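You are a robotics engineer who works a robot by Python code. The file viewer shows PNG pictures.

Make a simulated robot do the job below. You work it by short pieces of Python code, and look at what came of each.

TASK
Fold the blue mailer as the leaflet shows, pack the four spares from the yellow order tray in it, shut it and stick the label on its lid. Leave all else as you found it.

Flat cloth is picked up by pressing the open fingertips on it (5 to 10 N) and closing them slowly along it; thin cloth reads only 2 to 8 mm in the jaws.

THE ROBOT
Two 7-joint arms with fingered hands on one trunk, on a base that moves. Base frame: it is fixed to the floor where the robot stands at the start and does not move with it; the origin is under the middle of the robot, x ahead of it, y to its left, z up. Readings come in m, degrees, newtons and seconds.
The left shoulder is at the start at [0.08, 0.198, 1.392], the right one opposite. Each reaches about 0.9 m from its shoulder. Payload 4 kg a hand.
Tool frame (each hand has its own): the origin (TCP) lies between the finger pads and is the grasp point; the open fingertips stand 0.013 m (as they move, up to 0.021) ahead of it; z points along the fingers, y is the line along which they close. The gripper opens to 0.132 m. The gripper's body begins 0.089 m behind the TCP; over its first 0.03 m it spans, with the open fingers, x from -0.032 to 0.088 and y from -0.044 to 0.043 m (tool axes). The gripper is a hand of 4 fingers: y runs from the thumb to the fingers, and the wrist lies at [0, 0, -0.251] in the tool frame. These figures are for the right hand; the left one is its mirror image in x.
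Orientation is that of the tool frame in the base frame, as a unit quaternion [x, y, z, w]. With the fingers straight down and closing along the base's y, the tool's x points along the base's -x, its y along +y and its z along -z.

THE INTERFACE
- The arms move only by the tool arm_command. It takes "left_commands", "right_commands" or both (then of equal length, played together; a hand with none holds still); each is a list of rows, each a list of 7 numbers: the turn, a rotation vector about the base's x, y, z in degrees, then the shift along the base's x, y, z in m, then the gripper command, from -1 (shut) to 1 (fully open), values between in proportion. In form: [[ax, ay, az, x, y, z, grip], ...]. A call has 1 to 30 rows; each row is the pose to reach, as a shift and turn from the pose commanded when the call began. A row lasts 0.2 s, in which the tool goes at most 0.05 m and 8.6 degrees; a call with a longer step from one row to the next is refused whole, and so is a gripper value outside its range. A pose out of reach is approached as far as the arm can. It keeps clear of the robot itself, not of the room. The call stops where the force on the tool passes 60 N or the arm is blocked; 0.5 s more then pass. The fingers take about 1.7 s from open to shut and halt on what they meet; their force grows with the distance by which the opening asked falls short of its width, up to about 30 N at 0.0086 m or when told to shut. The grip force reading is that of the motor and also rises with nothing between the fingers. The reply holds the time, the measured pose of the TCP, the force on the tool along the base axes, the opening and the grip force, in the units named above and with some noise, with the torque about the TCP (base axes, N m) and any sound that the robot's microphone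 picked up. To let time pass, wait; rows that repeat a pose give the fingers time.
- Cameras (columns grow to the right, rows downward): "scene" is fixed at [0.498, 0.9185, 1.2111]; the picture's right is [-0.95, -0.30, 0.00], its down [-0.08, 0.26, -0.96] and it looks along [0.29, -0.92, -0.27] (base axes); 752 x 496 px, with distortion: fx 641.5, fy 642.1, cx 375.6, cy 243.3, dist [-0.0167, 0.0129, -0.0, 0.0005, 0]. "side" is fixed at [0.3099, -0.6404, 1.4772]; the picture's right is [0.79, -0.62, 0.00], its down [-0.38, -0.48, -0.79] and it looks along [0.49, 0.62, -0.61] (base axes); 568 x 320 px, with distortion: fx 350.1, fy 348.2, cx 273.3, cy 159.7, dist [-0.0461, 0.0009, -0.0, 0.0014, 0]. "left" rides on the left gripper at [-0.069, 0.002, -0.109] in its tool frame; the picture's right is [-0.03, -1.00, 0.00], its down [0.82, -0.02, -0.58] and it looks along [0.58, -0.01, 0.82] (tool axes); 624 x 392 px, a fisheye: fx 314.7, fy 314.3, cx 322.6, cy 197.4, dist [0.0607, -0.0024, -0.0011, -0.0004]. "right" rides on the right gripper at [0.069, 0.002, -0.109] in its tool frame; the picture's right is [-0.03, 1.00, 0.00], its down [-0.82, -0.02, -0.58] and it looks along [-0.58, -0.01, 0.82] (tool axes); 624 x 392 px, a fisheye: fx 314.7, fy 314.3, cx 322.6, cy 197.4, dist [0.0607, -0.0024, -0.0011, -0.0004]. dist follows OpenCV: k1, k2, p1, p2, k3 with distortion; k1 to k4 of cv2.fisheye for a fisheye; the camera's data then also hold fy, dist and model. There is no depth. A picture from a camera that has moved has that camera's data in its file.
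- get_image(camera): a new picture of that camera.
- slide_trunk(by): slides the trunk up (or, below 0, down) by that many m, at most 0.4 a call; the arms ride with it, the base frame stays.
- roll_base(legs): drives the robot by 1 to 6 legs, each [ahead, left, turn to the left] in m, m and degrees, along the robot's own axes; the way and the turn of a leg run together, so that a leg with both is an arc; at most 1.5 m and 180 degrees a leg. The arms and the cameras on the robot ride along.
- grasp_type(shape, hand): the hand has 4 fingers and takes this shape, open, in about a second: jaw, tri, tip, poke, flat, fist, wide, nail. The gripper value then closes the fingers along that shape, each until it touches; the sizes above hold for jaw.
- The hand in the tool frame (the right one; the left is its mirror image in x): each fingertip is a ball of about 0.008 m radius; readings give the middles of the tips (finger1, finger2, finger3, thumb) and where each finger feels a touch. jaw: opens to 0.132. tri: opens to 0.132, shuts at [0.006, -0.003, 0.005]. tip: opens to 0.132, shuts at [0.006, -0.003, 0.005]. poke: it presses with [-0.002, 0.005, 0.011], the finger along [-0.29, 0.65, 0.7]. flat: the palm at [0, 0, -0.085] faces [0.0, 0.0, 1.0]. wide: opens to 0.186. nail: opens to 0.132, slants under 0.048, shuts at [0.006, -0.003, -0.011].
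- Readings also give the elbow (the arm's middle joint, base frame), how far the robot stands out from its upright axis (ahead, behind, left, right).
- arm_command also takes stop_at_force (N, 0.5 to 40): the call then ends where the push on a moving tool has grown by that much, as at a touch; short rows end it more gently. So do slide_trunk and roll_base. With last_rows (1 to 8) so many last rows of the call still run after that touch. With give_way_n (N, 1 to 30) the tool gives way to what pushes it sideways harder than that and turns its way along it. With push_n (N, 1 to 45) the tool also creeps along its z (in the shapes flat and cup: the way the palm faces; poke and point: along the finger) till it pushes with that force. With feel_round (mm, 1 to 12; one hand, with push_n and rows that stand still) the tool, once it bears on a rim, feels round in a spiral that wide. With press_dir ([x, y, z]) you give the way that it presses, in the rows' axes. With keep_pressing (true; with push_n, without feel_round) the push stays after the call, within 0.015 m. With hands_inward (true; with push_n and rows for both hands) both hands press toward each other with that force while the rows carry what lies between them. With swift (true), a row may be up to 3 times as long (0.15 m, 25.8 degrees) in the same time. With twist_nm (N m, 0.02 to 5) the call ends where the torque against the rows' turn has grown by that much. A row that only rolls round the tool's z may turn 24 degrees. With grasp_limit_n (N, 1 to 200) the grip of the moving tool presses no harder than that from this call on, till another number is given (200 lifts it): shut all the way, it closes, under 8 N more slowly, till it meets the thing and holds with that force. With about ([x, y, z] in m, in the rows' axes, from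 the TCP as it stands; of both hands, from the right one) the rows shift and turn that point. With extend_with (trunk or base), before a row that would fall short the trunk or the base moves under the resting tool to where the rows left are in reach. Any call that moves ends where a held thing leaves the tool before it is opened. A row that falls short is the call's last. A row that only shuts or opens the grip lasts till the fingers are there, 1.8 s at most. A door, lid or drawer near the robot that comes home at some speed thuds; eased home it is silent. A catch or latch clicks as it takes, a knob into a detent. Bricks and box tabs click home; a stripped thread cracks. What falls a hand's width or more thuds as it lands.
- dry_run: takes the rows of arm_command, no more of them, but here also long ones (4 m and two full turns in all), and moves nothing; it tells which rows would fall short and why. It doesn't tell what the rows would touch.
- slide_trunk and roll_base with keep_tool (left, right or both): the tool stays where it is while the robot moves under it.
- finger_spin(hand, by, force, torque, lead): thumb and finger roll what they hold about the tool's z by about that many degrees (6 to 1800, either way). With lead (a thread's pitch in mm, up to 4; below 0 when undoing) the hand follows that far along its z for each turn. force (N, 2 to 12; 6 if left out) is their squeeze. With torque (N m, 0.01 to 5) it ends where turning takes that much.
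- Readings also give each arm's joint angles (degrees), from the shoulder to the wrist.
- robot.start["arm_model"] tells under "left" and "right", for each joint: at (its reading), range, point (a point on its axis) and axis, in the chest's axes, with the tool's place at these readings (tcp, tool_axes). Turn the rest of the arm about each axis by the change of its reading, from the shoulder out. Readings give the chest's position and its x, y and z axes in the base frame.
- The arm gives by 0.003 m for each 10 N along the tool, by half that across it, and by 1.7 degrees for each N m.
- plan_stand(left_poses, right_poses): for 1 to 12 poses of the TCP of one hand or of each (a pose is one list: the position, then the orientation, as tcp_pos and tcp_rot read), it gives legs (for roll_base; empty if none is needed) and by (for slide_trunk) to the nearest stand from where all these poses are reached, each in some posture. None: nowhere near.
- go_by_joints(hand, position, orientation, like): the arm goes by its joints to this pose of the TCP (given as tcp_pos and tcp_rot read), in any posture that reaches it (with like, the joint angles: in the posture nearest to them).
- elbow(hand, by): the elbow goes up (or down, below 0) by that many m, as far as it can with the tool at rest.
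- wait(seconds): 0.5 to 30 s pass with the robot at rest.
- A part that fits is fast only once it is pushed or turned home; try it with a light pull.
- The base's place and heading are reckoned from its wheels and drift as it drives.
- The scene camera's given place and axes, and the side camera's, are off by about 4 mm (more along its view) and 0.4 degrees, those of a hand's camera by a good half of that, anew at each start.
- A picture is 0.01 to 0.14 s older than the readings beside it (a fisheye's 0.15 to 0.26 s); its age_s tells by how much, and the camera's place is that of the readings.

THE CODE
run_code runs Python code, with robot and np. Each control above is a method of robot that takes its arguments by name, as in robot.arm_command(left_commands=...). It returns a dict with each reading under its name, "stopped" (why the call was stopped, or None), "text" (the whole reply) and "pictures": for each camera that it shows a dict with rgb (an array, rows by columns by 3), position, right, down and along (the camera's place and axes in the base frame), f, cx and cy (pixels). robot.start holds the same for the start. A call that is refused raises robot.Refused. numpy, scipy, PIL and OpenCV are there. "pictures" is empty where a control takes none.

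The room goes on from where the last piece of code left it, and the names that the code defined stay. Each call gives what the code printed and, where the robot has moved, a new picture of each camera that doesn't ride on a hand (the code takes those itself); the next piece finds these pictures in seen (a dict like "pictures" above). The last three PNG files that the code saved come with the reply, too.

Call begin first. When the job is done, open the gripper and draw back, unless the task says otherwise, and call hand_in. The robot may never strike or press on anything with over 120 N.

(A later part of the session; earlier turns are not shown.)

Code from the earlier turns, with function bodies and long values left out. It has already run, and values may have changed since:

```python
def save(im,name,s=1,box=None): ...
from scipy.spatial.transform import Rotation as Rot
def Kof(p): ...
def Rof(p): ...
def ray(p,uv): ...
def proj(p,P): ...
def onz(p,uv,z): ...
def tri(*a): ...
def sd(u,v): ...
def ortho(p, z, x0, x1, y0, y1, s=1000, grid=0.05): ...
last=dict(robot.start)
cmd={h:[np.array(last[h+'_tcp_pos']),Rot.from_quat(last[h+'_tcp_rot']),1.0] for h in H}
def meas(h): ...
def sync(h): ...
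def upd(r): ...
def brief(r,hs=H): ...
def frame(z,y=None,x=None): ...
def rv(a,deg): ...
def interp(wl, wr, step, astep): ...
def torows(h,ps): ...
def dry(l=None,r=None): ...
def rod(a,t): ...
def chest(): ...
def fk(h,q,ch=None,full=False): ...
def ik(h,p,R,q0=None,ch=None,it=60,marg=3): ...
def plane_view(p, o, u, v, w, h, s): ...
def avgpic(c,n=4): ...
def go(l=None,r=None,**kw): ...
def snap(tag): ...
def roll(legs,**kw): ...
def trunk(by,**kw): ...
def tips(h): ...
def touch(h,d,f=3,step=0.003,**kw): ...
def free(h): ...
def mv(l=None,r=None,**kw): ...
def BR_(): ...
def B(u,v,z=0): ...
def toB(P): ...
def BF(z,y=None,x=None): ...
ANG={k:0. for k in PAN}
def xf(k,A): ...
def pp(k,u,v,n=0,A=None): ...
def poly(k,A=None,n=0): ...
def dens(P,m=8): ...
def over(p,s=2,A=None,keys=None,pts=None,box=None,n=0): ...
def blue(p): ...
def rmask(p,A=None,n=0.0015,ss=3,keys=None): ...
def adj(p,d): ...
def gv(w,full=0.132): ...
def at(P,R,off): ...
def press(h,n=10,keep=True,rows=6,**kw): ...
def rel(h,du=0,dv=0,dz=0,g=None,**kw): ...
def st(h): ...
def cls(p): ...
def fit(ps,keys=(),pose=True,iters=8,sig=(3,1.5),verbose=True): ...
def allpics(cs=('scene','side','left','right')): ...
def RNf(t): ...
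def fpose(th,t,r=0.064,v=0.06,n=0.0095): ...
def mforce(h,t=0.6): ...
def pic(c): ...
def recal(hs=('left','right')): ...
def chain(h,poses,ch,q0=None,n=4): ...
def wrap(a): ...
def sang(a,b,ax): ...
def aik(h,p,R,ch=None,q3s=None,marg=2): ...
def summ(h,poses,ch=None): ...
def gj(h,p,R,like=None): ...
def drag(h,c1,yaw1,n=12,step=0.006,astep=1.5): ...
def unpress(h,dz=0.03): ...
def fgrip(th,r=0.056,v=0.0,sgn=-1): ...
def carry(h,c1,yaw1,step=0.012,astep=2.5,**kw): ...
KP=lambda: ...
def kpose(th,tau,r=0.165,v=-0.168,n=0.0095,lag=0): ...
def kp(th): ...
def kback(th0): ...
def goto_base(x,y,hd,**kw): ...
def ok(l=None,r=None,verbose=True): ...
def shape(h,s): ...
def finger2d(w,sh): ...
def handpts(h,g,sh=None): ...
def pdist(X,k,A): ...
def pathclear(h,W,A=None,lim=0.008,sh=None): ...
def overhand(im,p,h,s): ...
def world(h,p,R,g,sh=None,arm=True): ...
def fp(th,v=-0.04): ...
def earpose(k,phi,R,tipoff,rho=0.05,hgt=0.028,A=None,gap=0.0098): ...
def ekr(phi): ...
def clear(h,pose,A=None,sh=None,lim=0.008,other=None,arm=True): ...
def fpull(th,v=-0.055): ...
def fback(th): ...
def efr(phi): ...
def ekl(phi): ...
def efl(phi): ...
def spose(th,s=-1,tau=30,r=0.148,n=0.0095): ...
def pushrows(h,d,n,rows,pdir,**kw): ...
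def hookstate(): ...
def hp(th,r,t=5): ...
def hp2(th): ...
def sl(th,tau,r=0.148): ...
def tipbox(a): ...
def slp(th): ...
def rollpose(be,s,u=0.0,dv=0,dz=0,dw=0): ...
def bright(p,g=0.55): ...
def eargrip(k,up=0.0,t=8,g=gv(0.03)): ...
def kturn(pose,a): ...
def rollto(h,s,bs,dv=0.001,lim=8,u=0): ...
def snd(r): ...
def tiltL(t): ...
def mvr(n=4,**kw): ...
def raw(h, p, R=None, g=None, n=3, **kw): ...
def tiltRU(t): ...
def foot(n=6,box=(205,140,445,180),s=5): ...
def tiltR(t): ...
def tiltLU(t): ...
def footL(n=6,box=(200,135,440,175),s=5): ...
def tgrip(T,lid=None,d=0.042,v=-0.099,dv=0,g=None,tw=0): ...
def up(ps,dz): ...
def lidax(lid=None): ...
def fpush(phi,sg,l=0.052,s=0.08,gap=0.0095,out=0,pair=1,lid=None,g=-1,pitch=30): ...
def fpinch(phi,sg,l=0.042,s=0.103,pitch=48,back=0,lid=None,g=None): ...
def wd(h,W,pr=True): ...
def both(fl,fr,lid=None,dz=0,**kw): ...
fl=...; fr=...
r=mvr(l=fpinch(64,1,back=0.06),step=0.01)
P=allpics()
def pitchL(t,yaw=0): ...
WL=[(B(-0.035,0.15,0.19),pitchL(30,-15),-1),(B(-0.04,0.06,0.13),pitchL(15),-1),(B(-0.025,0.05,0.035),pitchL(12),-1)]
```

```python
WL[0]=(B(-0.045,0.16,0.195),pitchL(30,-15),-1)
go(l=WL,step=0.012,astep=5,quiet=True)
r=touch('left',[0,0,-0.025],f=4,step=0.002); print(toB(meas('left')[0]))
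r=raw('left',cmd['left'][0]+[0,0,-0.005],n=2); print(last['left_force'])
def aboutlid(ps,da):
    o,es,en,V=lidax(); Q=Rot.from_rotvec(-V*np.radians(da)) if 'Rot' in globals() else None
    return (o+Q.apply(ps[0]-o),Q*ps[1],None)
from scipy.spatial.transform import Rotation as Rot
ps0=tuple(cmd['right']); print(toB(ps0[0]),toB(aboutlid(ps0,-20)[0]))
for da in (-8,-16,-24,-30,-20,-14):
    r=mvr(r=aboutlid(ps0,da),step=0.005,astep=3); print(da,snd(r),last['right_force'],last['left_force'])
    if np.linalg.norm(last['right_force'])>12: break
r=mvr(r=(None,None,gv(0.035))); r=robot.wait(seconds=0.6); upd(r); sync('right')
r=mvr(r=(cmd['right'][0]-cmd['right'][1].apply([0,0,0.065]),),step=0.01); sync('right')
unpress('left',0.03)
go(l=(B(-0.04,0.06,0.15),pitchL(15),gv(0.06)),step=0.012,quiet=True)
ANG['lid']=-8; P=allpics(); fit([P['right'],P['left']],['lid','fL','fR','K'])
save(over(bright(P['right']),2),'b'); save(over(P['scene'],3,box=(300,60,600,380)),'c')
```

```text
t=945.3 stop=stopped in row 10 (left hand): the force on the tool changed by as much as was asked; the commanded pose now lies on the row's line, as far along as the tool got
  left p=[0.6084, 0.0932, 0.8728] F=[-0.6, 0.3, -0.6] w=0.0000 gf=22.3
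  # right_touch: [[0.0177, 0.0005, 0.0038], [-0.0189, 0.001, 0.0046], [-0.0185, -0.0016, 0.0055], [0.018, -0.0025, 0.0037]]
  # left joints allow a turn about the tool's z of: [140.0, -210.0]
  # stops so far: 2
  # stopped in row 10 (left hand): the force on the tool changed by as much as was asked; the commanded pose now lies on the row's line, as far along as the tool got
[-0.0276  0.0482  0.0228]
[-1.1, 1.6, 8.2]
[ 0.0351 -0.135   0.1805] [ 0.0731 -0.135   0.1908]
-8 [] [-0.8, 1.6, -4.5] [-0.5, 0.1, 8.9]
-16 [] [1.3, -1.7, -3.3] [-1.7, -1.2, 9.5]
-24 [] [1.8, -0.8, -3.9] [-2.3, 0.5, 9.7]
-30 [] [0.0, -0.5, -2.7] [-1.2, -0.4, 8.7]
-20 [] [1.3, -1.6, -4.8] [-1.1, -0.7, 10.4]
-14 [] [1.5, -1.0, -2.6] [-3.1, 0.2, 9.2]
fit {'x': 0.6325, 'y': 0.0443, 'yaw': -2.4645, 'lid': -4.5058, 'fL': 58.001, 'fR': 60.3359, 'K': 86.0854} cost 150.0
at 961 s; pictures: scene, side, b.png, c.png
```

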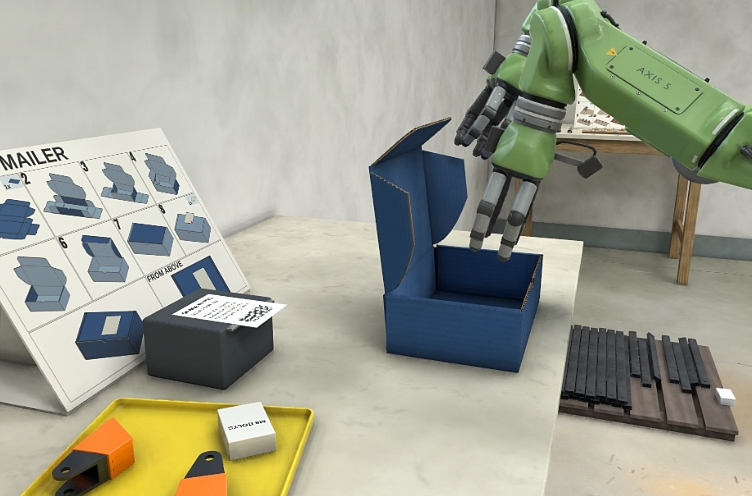

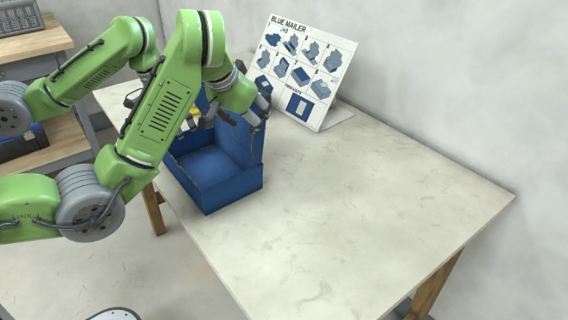

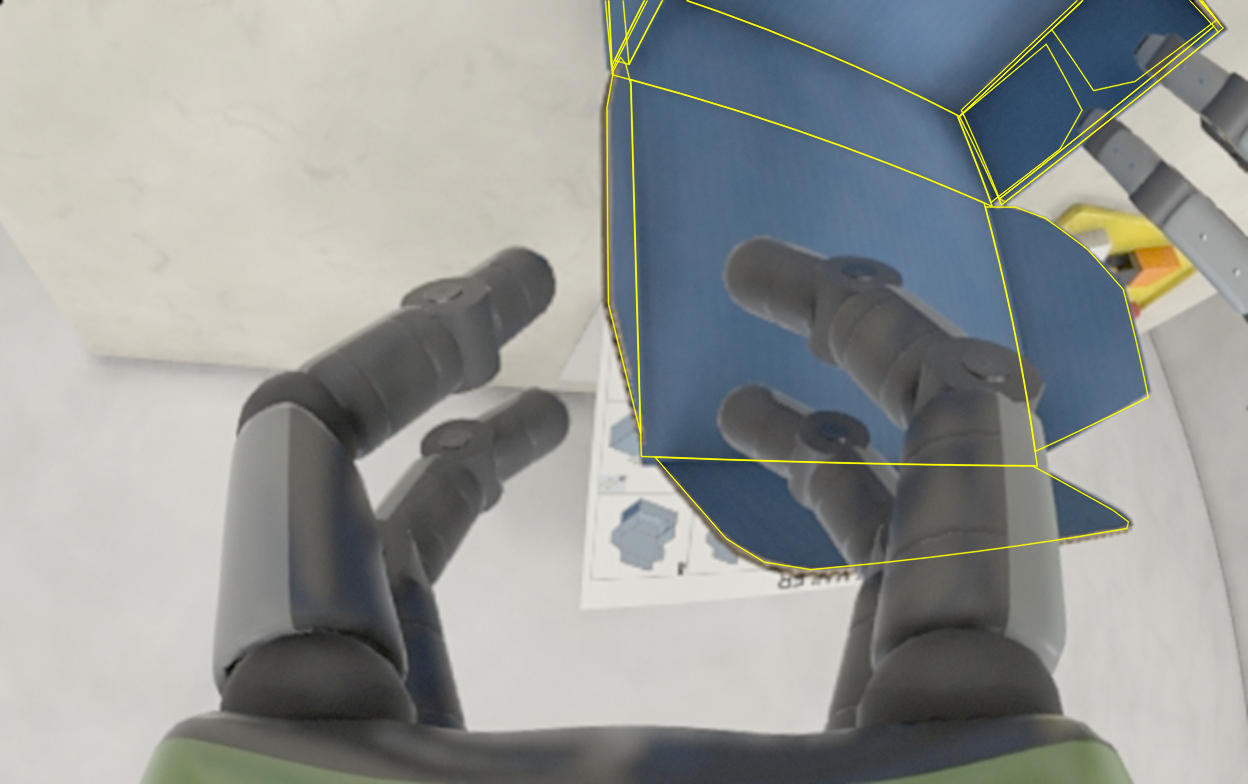

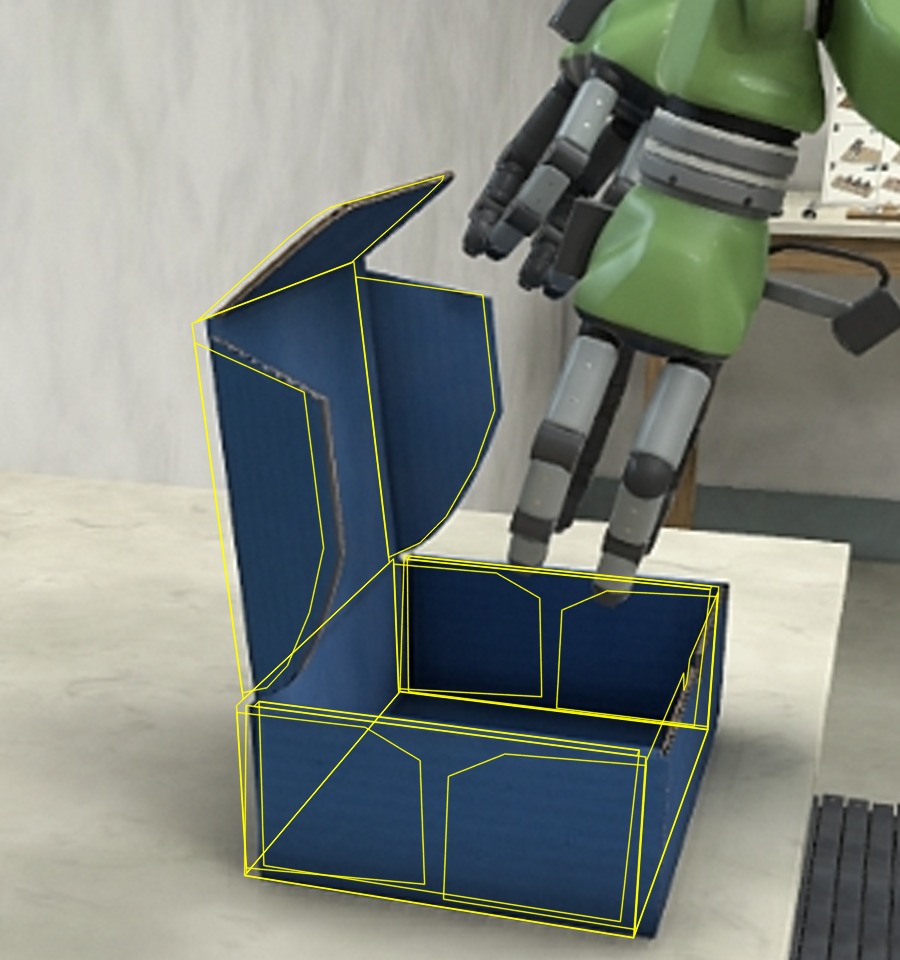

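```python
def pitchW(h,t,yaw=0):
    a=np.radians(t); return rv('z',yaw)*frame((np.sin(a),0,-np.cos(a)),y=(0,-1 if h=='left' else 1,0))
WR=[(np.array([0.60,-0.20,1.10]),None,None),(np.array([0.53,-0.36,1.03]),pitchW('right',20,-20),gv(0.06))]
WL=[(np.array([0.57,0.20,1.03]),pitchW('left',15),None),(np.array([0.58,0.30,1.05]),pitchW('left',20),1)]
wd('right',WR); wd('left',WL); pathclear('right',WR); pathclear('left',WL)
go(l=WL,r=WR,step=0.02,astep=5)
r=goto_base(0.10,0.25,0); r=goto_base(0.19,0.25,0)
P=allpics(); save(P['left'],'a',2)
```

```text
right wrist horiz min 0.319 end 0.332, dist max 0.361, dz -0.06..-0.02
left wrist horiz min 0.322 end 0.323, dist max 0.381, dz -0.08..-0.04
right path of 21 {}
left path of 14 {}
t=964.6 stop=None
  left p=[0.5794, 0.3003, 1.049] F=[0.4, 0.6, -0.1] w=0.1290 gf=0.2
  right p=[0.5312, -0.36, 1.03] F=[0.2, 0.0, 0.3] w=0.0587 gf=0.1
  # left joints allow a turn about the tool's z of: [150.0, -220.0]
  # right joints allow a turn about the tool's z of: [220.0, -140.0]
  # stops so far: 2
t=966.4 stop=None
  left p=[0.5878, 0.4921, 1.0502] F=[0.6, -0.7, -0.3] w=0.1317 gf=0.1
  right p=[0.5369, -0.1674, 1.0282] F=[-0.2, -0.7, -0.5] w=0.0584 gf=0.0
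  # stops so far: 2
[0.097, 0.2485, -0.5] [0.1031, 0.2457, 1.3421]
t=969.0 stop=None
  left p=[0.6716, 0.5018, 1.051] F=[0.6, 1.1, -0.2] w=0.1317 gf=0.1
  right p=[0.6321, -0.1594, 1.0295] F=[-1.0, 0.6, -0.7] w=0.0584 gf=0.0
  # stops so far: 2
[0.1877, 0.2476, 0.2] [0.1904, 0.2474, 1.3415]
at 970 s; pictures: scene, side, a.png
```

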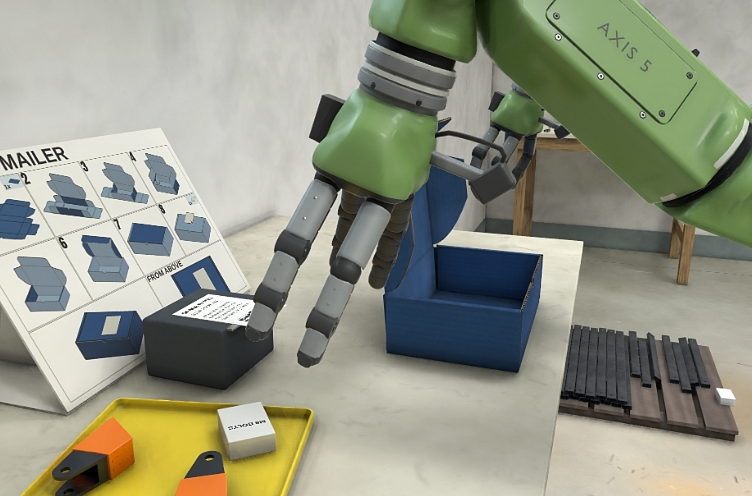

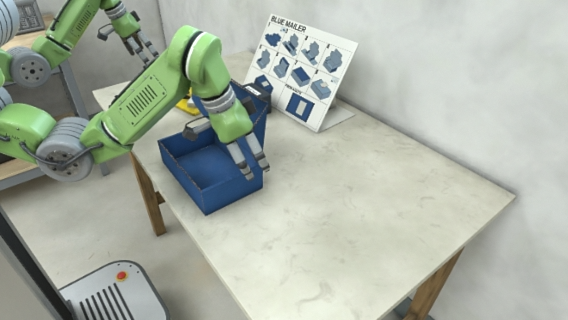

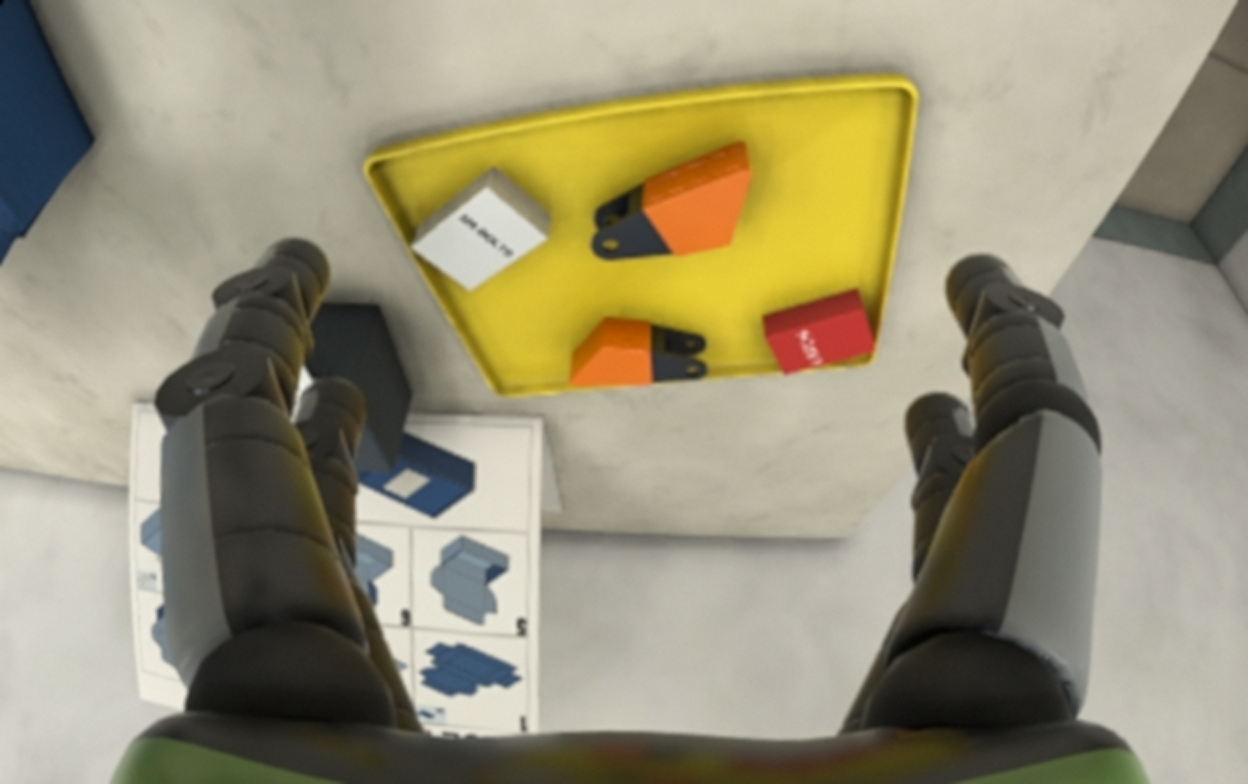

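```python
V1=avgpic('left')
go(l=(np.array([0.80,0.52,0.99]),pitchW('left',-5),1),step=0.02,astep=5,quiet=True); robot.wait(seconds=0.5); V2=avgpic('left')
go(l=(np.array([0.86,0.58,0.985]),pitchW('left',-5),1),step=0.02,astep=5,quiet=True); robot.wait(seconds=0.5); V3=avgpic('left')
go(l=(np.array([0.83,0.45,0.985]),pitchW('left',-5),1),step=0.02,astep=5,quiet=True); robot.wait(seconds=0.5); V4=avgpic('left')
save(V2,'a',2); save(V3,'b',2); save(V4,'c',2)
```

```text
at 977 s; pictures: scene, side, a.png, b.png, c.png
```

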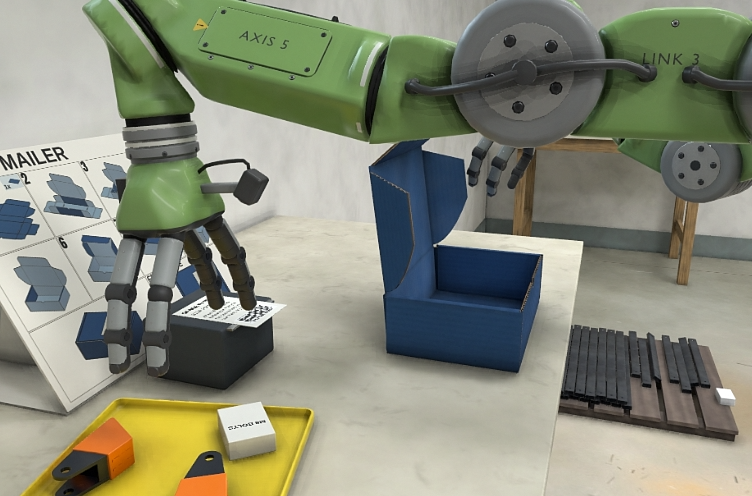

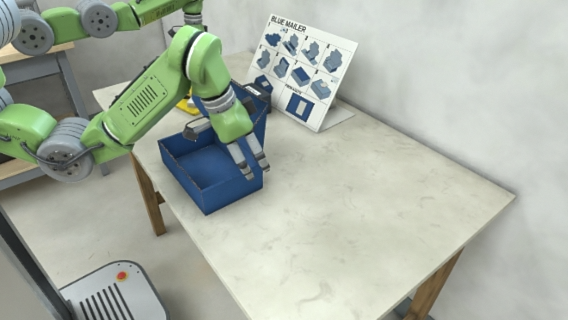

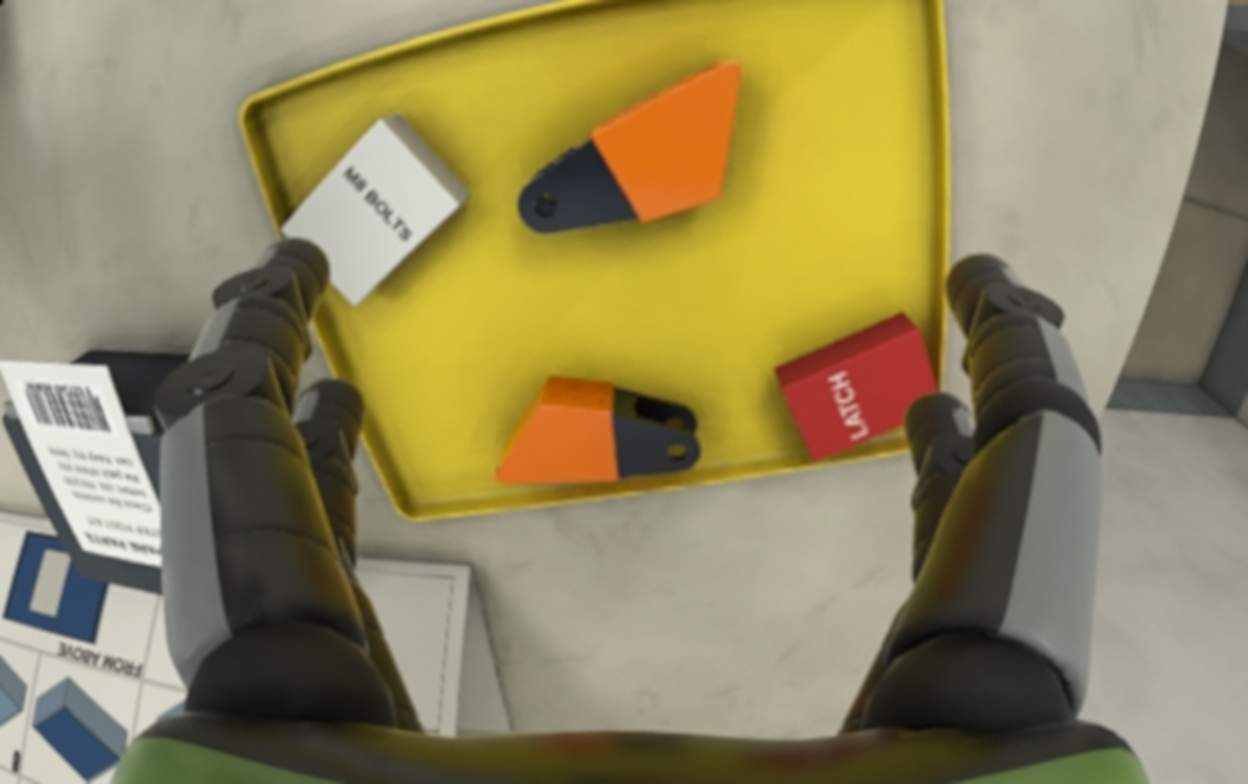

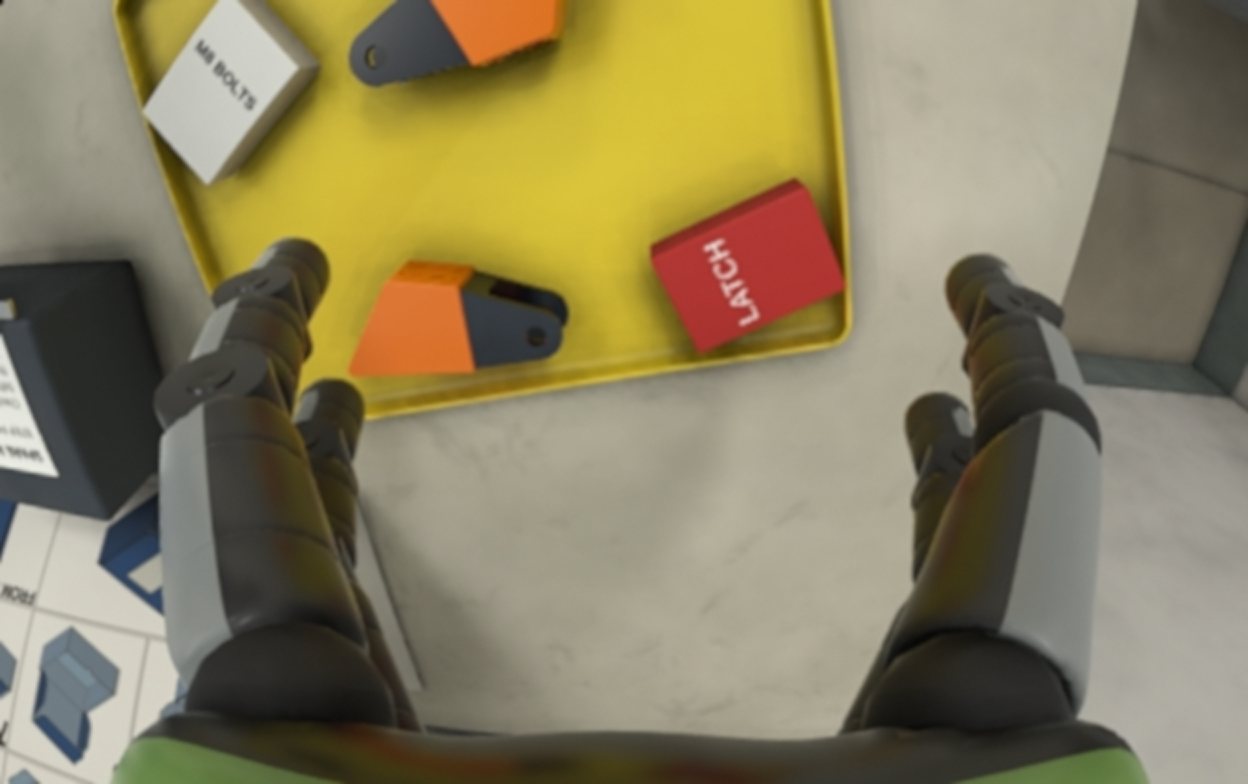

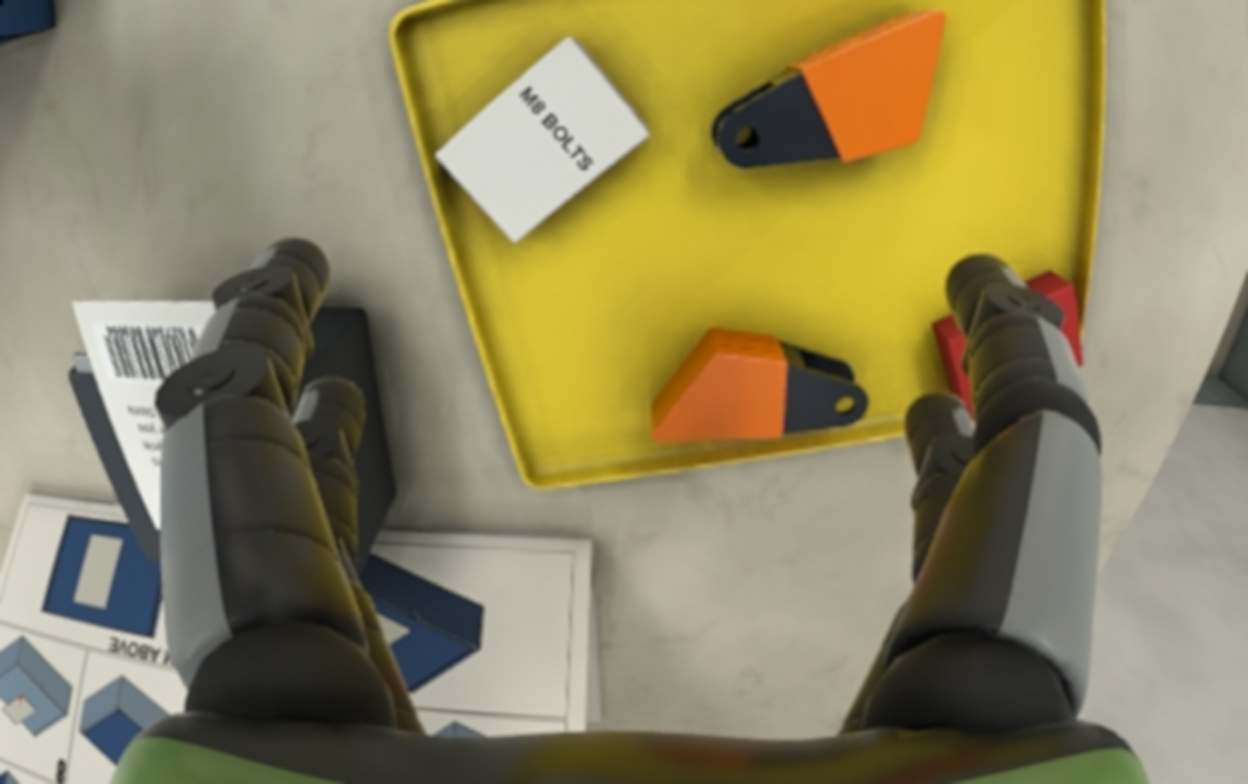

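```python
def T2(*a): return tri(*[(p,((x+.5)/2-.5,(y+.5)/2-.5)) for p,(x,y) in a])
pts={
'w1':[(V1,(413,246)),(V2,(283,229)),(V3,(144,113)),(V4,(436,155))],
'w2':[(V1,(470,289)),(V2,(354,305)),(V3,(208,184)),(V4,(515,242))],
'w3':[(V1,(548,236)),(V2,(459,201)),(V3,(299,67)),(V4,(649,133))],
'w4':[(V1,(488,181)),(V2,(383,119)),(V4,(569,37))],
'r1':[(V1,(766,339)),(V2,(781,385)),(V3,(652,262))],
'r2':[(V1,(785,373)),(V2,(814,461)),(V3,(701,353))],
'r3':[(V1,(876,350)),(V3,(845,289))],
'r4':[(V1,(863,310)),(V2,(917,329)),(V3,(808,193))],
'a_hole':[(V1,(611,245)),(V2,(546,206)),(V3,(372,57)),(V4,(746,137))],
'a1':[(V1,(642,209)),(V2,(591,139)),(V4,(802,73))],
'a2':[(V1,(670,255)),(V2,(640,222)),(V3,(471,66)),(V4,(842,161))],
'a3':[(V1,(731,245)),(V2,(722,195)),(V4,(919,141))],
'a4':[(V1,(750,168)),(V2,(741,66)),(V4,(945,13))],
'b_hole':[(V2,(677,451)),(V3,(536,337)),(V4,(845,405))],
'b1':[(V2,(611,411)),(V3,(461,288)),(V4,(788,367))],
'b2':[(V2,(618,481)),(V3,(474,372)),(V4,(784,437))],
'b3':[(V2,(497,481)),(V3,(349,374)),(V4,(653,441))],
'b4':[(V2,(541,404)),(V3,(391,283)),(V4,(714,359))],
't1':[(V1,(368,160)),(V2,(245,105)),(V4,(394,17))],
't2':[(V1,(500,394)),(V2,(408,518)),(V4,(532,486))],
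}
Q={}
for k,v in pts.items(): Q[k],e=T2(*v); print(k,Q[k],e)
save(np.hstack([ortho(V2,0.882,0.68,1.0,0.33,0.70,1600),ortho(V4,0.882,0.68,1.0,0.33,0.70,1600)]),'a')
```

```text
w1 [0.8037 0.3708 0.8686] [0.0005, 0.0012, 0.0002, 0.0008]
w2 [0.8375 0.399  0.8697] [0.0009, 0.0008, 0.0007, 0.0002]
w3 [0.796  0.4493 0.8694] [0.0006, 0.0008, 0.0001, 0.0005]
w4 [0.7627 0.4202 0.8651] [0.0003, 0.0009, 0.0008]
r1 [0.8727 0.5805 0.8724] [0.0008, 0.0016, 0.001]
r2 [0.9127 0.6019 0.8696] [0.0004, 0.0, 0.0004]
r3 [0.8818 0.6577 0.8712] [0.0002, 0.0002]
r4 [0.8446 0.6375 0.8698] [0.0005, 0.001, 0.0007]
a_hole [0.7957 0.4833 0.8769] [0.0001, 0.0014, 0.0006, 0.001]
a1 [0.7716 0.5001 0.8762] [0.0011, 0.0008, 0.0005]
a2 [0.8015 0.5174 0.8769] [0.0025, 0.0012, 0.0008, 0.0008]
a3 [0.7907 0.5466 0.8785] [0.0005, 0.0009, 0.0006]
a4 [0.7441 0.5507 0.8757] [0.001, 0.0012, 0.0008]
b_hole [0.904  0.5366 0.8752] [0.0004, 0.0003, 0.0001]
b1 [0.8841 0.5081 0.8759] [0.0007, 0.0008, 0.0015]
b2 [0.9184 0.5107 0.8787] [0.0004, 0.0002, 0.0002]
b3 [0.9215 0.4545 0.8775] [0.001, 0.0008, 0.001]
b4 [0.8833 0.4779 0.8722] [0.0004, 0.0011, 0.0015]
t1 [0.7517 0.3543 0.8575] [0.0004, 0.0014, 0.0015]
t2 [0.9672 0.3951 0.8555] [0.0011, 0.0012, 0.0005]
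at 977 s; pictures: a.png
```

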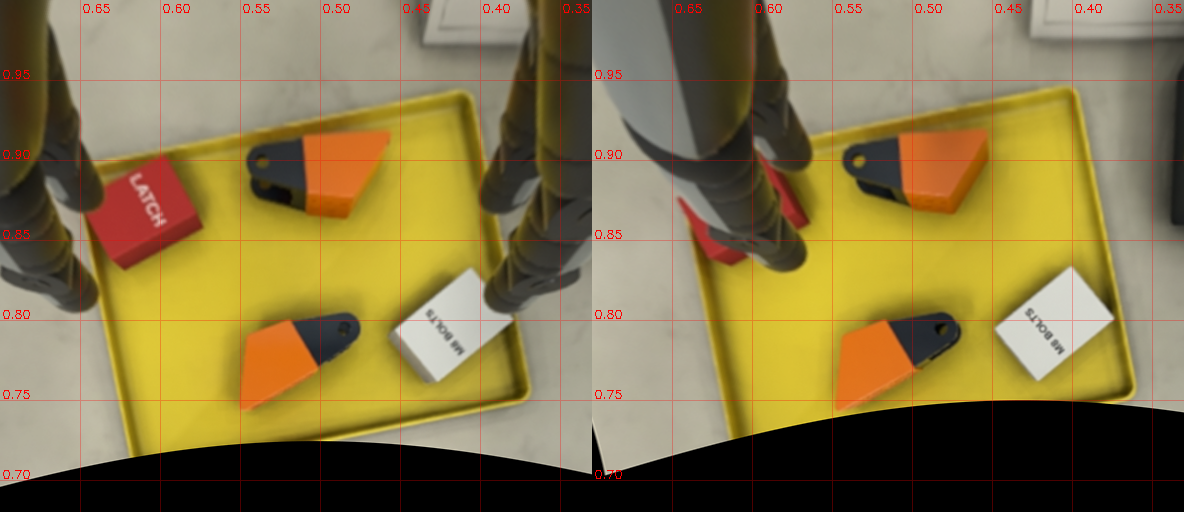

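```python
go(l=(np.array([0.76,0.50,1.10]),pitchW('left',0,-35),gv(0.07)),r=(cmd['right'][0]+[0,-0.03,0.085],),step=0.02,astep=5,quiet=True)
r=roll([[0.035,0,0]]); r=trunk(-0.10); robot.wait(seconds=0.5); upd(robot.wait(seconds=0.5)); sync('left'); sync('right')
print(last['right_elbow'],last['left_elbow'],last['right_joint angles'])
def hover(c,th,z,pitch=0,g=None):
    R=pitchW('left',pitch,th-90); return (np.array([c[0],c[1],z]),R,g)
cA=np.array([0.7845,0.5135]); thA=24.
go(l=hover(cA,thA,0.94),step=0.015,astep=5); robot.wait(seconds=0.5)
p=avgpic('left'); save(over(p,2,keys=[],pts=np.array([Q[k] for k in Q if k[0] in 'abw'])),'a')
save(ortho(p,0.878,0.72,0.95,0.38,0.62,3000,0.02),'b')
```

```text
t=981.7 stop=None
  left p=[0.798, 0.5005, 1.0984] F=[0.4, -0.8, 0.6] w=0.0692 gf=0.1
  right p=[0.6711, -0.1905, 1.1147] F=[-0.6, 0.3, -0.3] w=0.0584 gf=0.0
  # stops so far: 2
[0.2236, 0.2486, 0.4] [0.2329, 0.2487, 1.3413]
t=983.5 stop=None
  left p=[0.7939, 0.5011, 1.0018] F=[-0.3, -0.6, 0.0] w=0.0692 gf=0.0
  right p=[0.6662, -0.1892, 1.0169] F=[0.5, -0.5, -0.1] w=0.0584 gf=0.1
  # stops so far: 2
[0.2274, 0.2484, 1.2444]
[0.3935, -0.018, 1.0604] [0.5052, 0.4681, 1.138] [37.4, -20.6, 90.0, 66.2, 75.7, -158.2, -35.0]
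t=986.5 stop=None
  left p=[0.7859, 0.5136, 0.9379] F=[-0.1, -0.3, 0.7] w=0.0692 gf=0.1
  # left joints allow a turn about the tool's z of: [80.0, -280.0]
  # stops so far: 2
at 987 s; pictures: scene, side, a.png, b.png
```

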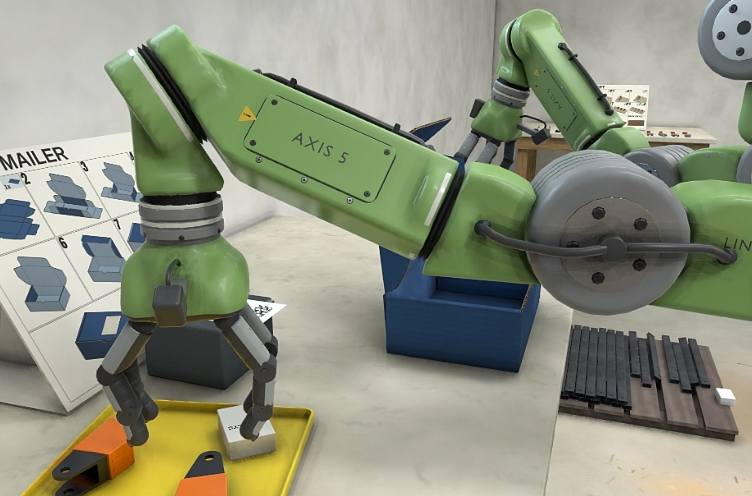

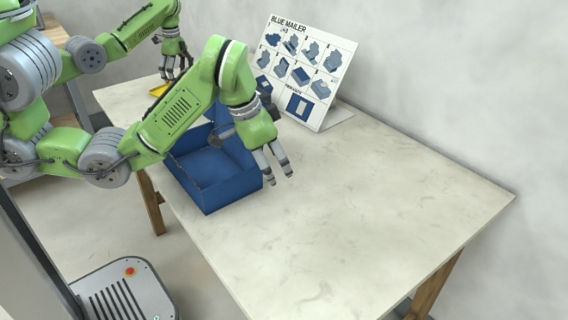

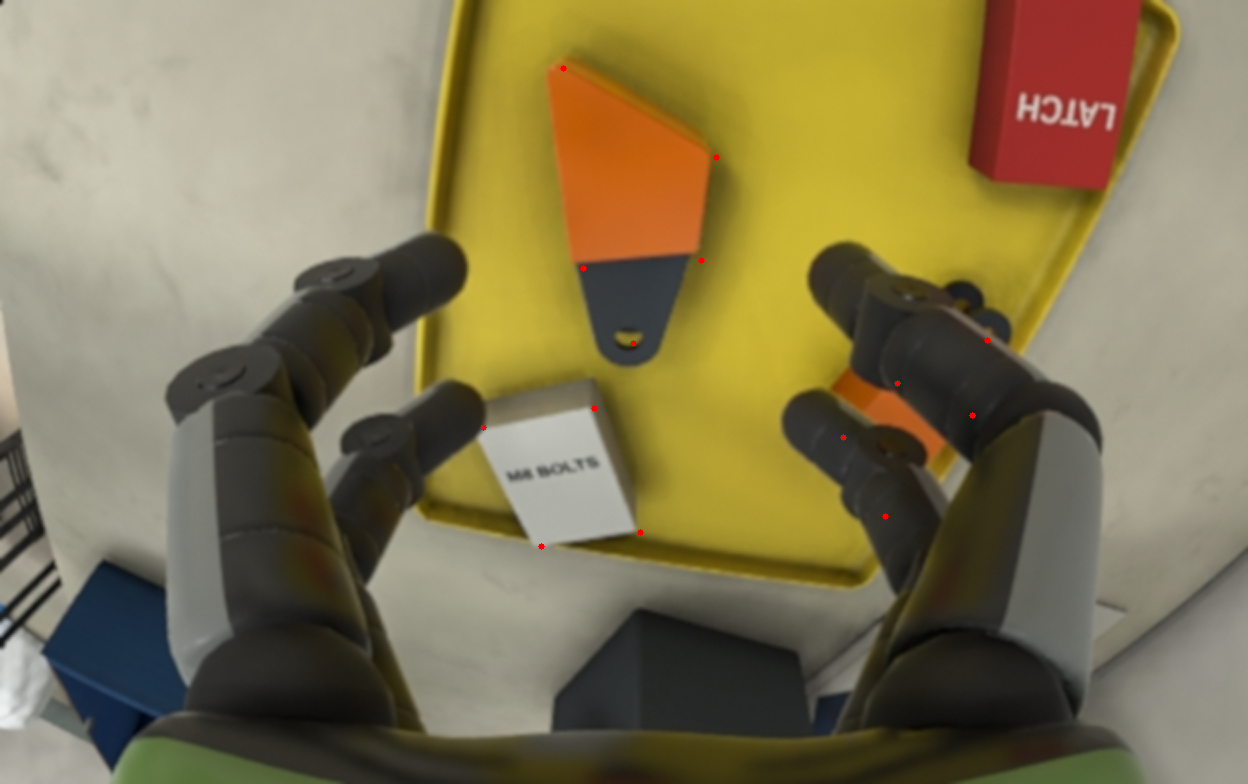

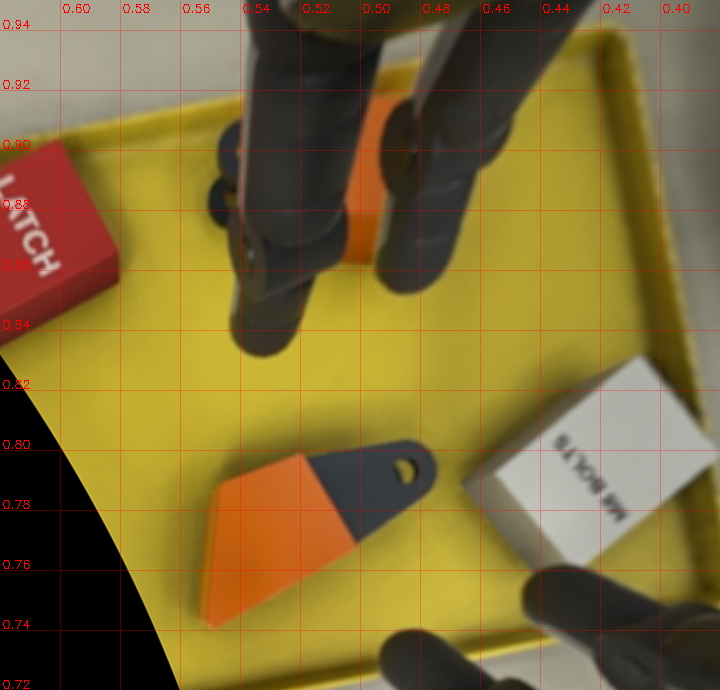

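```python
cA=np.array([0.782,0.5165]); thA=25.
go(l=hover(cA,thA,0.895,g=gv(0.058)),step=0.012,quiet=True)
r=touch('left',[0,0,-0.024],f=3,step=0.003)
r=mvr(l=(None,None,-1),grasp_limit_n=18); r=robot.wait(seconds=0.8); upd(r); brief(r,['left']); print(last['left_fingertips'])
save(pic('left'),'a',2)
r=mvr(l=(cmd['left'][0]+[0,0,0.04],),step=0.006); r=robot.wait(seconds=1.5); upd(r); brief(r,['left']); print(last['left_moment'])
save(pic('left'),'b',2)
```

```text
t=990.2 stop=None
  left p=[0.7795, 0.517, 0.8726] F=[0.2, -0.6, 0.5] w=0.0584 gf=0.0
  # left joints allow a turn about the tool's z of: [80.0, -290.0]
  # stops so far: 2
t=992.5 stop=None
  left p=[0.7795, 0.5171, 0.8728] F=[-0.3, -0.6, -0.1] w=0.0327 gf=14.4
  # left_mean force: [-0.17, -0.37, 0.33]
  # left_touch: [[-0.0186, 0.0193, 0.005], [0.0128, 0.0155, 0.0097], [0.0144, -0.0153, 0.0132], [-0.0183, -0.0214, 0.0053]]
  # right_mean force: [-0.04, -0.04, -0.13]
  # stops so far: 2
[[-0.0178, 0.0249, 0.0047], [0.0185, 0.0166, 0.0042], [0.018, -0.017, 0.0055], [-0.0189, -0.026, 0.0051]]
t=996.0 stop=None
  left p=[0.781, 0.5157, 0.9117] F=[-0.5, -0.2, -0.2] w=0.0323 gf=17.7
  # left_mean force: [0.02, 0.03, -0.05]
  # left_touch: [[-0.0187, 0.0192, 0.005], [0.0128, 0.0153, 0.01], [0.0141, -0.0152, 0.0129], [-0.0187, -0.0205, 0.0043]]
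  # right_mean force: [0.08, 0.16, 0.16]
  # stops so far: 2
[0.0, 0.02, 0.0]
at 996 s; pictures: scene, side, a.png, b.png
```

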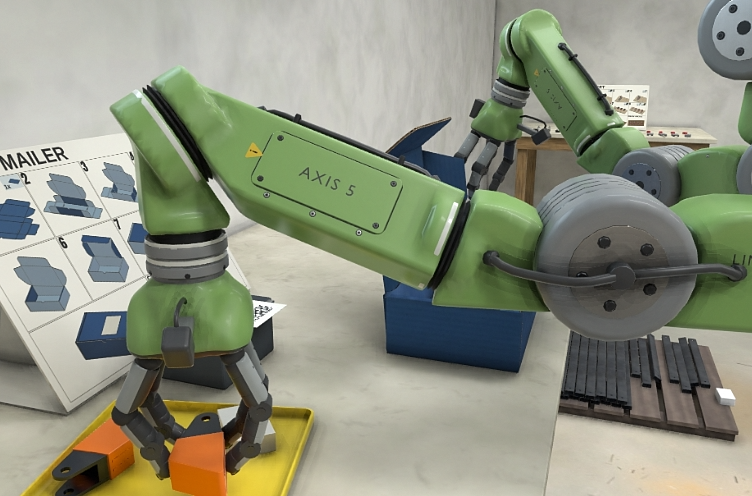

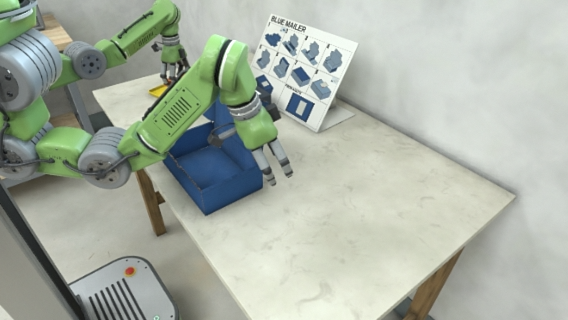

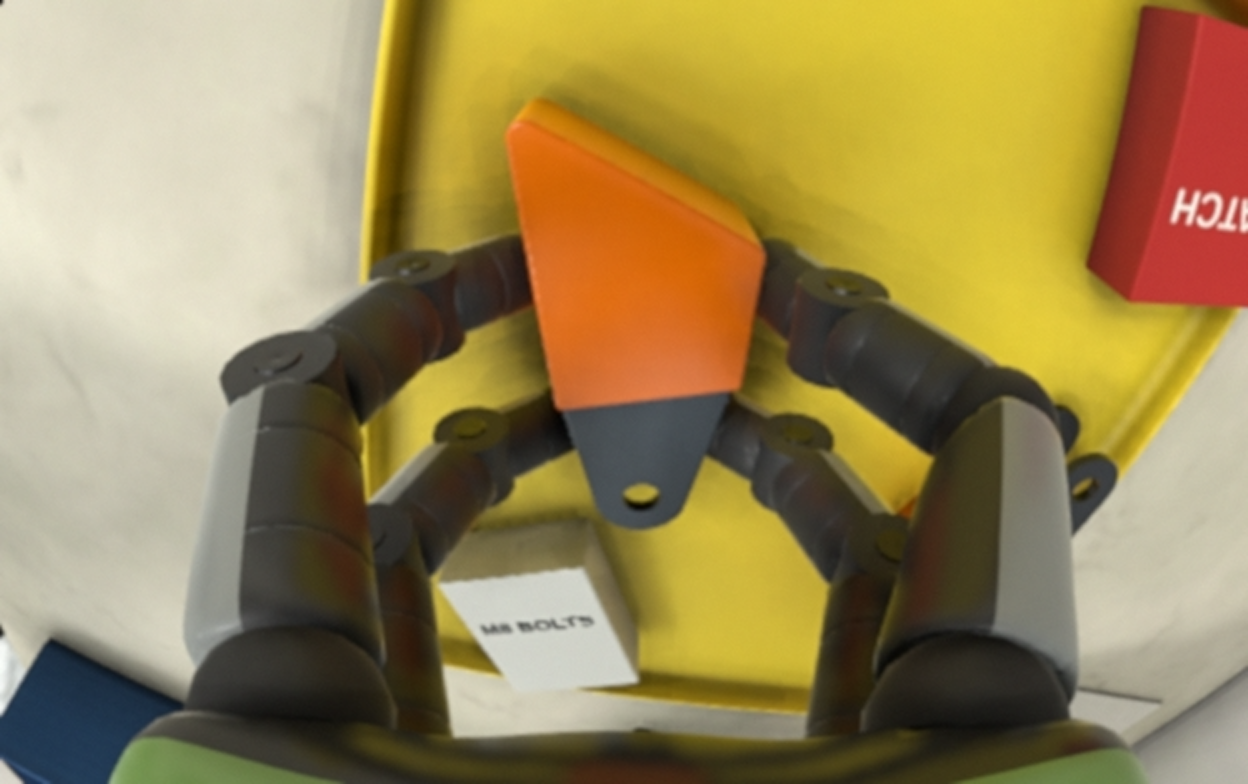

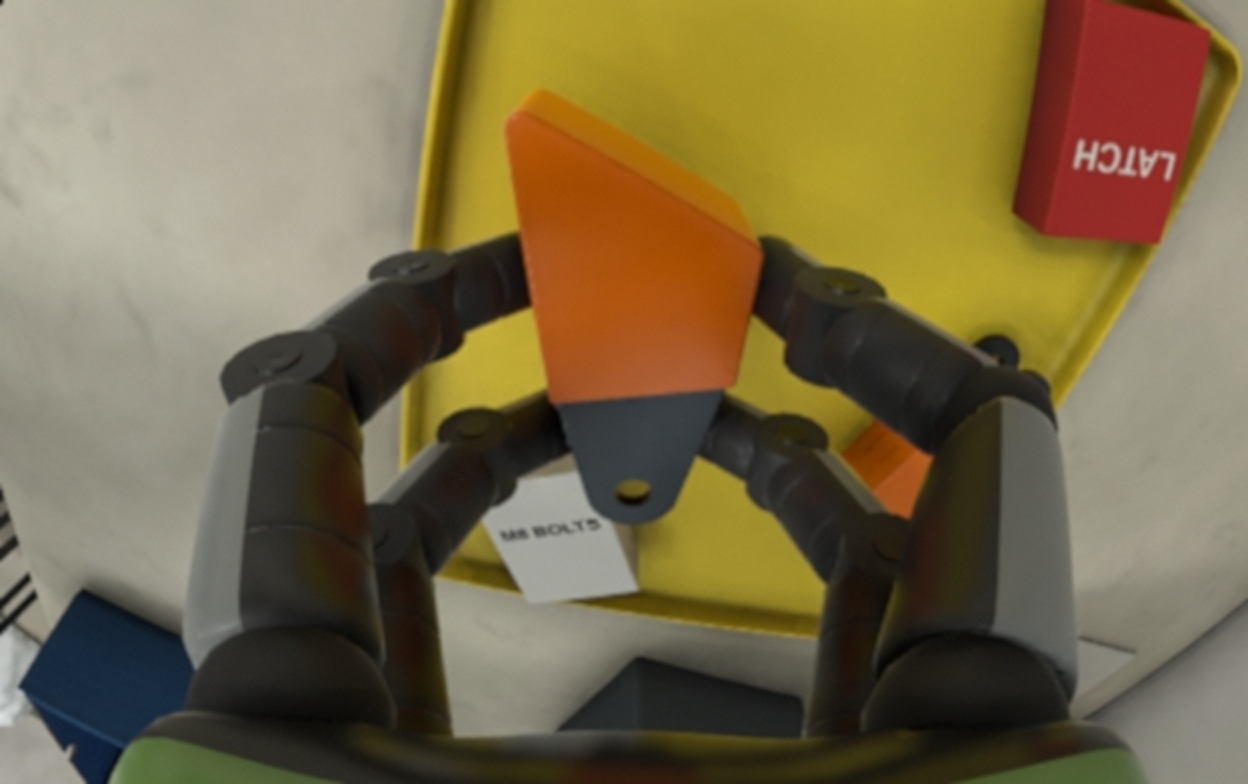

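```python
WR=[(np.array([0.56,-0.36,1.0]),pitchW('right',20,-50),None)]
wd('right',WR); go(r=WR,step=0.02,astep=5,quiet=True)
LUb=lambda: BF((0,0,-1),y=(-1,0,0))
WL=[(np.array([0.76,0.49,0.97]),None,None),(np.array([0.645,0.36,0.985]),pitchW('left',0,-75),None),(B(-0.02,0.15,0.135),LUb(),None),(B(-0.02,-0.04,0.135),LUb(),None)]
wd('left',WL); pathclear('left',WL,lim=0.015); print(ok(WL,None))
```

```text
right wrist horiz min 0.353 end 0.399, dist max 0.399, dz -0.02..-0.00
left wrist horiz min 0.351 end 0.536, dist max 0.537, dz -0.08..-0.02
left path of 42 {}
DRY (of 22): left hand would fall short: row 5, 6, 7, 8, 9, 10, 11, 12, 13, 14, 15, 16, 17, 18, 19, 20, 21 (row 5: joint 3, 6 at its end (1 is at the shoulder); short by 0.017 m and 1.0 degrees; another posture of the arm reaches the last pose; with extend_with the robot looks for a place from which the rows are in reach)
left fingertips at the last pose, as now bent (base frame): [[0.589, 0.024, 0.979], [0.595, -0.013, 0.98], [0
False
at 999 s; pictures: scene, side
```

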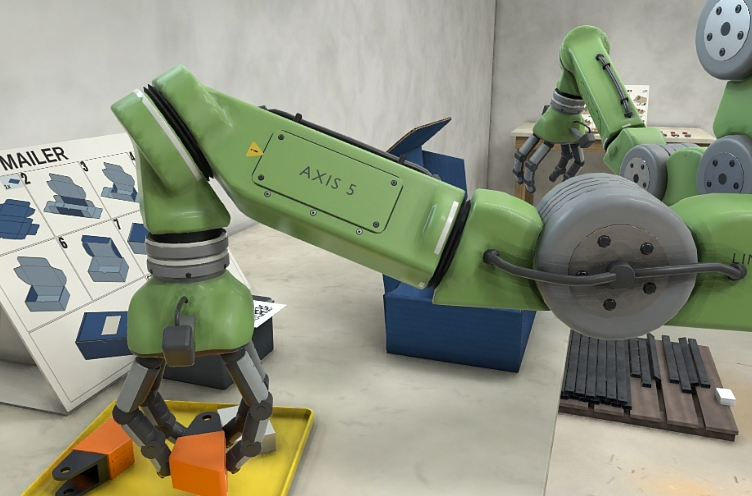

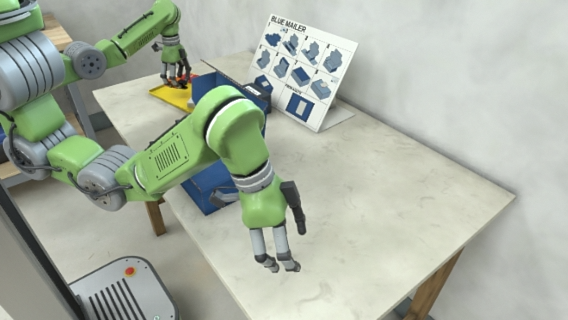

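```python
r=trunk(0.10); cmd['left'][2]=-1
WL=[(np.array([0.665,0.36,0.985]),pitchW('left',0,-75),None),(B(-0.015,0.15,0.125),LUb(),None),(B(-0.02,-0.04,0.125),LUb(),None)]
wd('left',WL); pathclear('left',WL,lim=0.015)
go(l=WL,step=0.015,astep=5); robot.wait(seconds=0.5)
P=allpics(); fit([P['left']],['lid']); save(over(bright(P['left']),2),'a'); print(toB(meas('left')[0]),last['left_joint angles'])
```

```text
t=1000.3 stop=None
  left p=[0.7808, 0.5166, 1.0119] F=[-0.2, 1.1, 0.0] w=0.0321 gf=18.1
  right p=[0.5601, -0.3598, 1.0999] F=[-0.4, 0.1, -0.5] w=0.0584 gf=0.0
  # left_touch: [[-0.0182, 0.0187, 0.0053], [0.0132, 0.015, 0.01], [0.0142, -0.015, 0.0131], [-0.0188, -0.0206, 0.0043]]
  # stops so far: 2
[0.2281, 0.248, 1.351]
left wrist horiz min 0.369 end 0.536, dist max 0.551, dz -0.12..-0.09
left path of 39 {'body/fL': (10, 23), 'mid-1/fL': (8, 23), 'prox-1/fL': (10, 23)}
t=1009.6 stop=None
  left p=[0.6119, 0.0043, 0.9744] F=[0.5, -0.1, -0.4] w=0.0315 gf=18.0
  # left_touch: [[-0.0187, 0.0181, 0.0055], [0.0128, 0.0142, 0.0104], [0.0202, -0.011, 0.0008], [-0.0189, -0.021, 0.0039]]
  # left joints allow a turn about the tool's z of: [120.0, -260.0]
  # stops so far: 2
fit {'x': 0.6315, 'y': 0.0435, 'yaw': -3.2693, 'lid': 3.1055} cost 91.0
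[-0.0174 -0.0402  0.1244] [-55.3, 19.9, 60.1, 23.7, 47.4, -130.0, -80.0]
at 1010 s; pictures: scene, side, a.png
```

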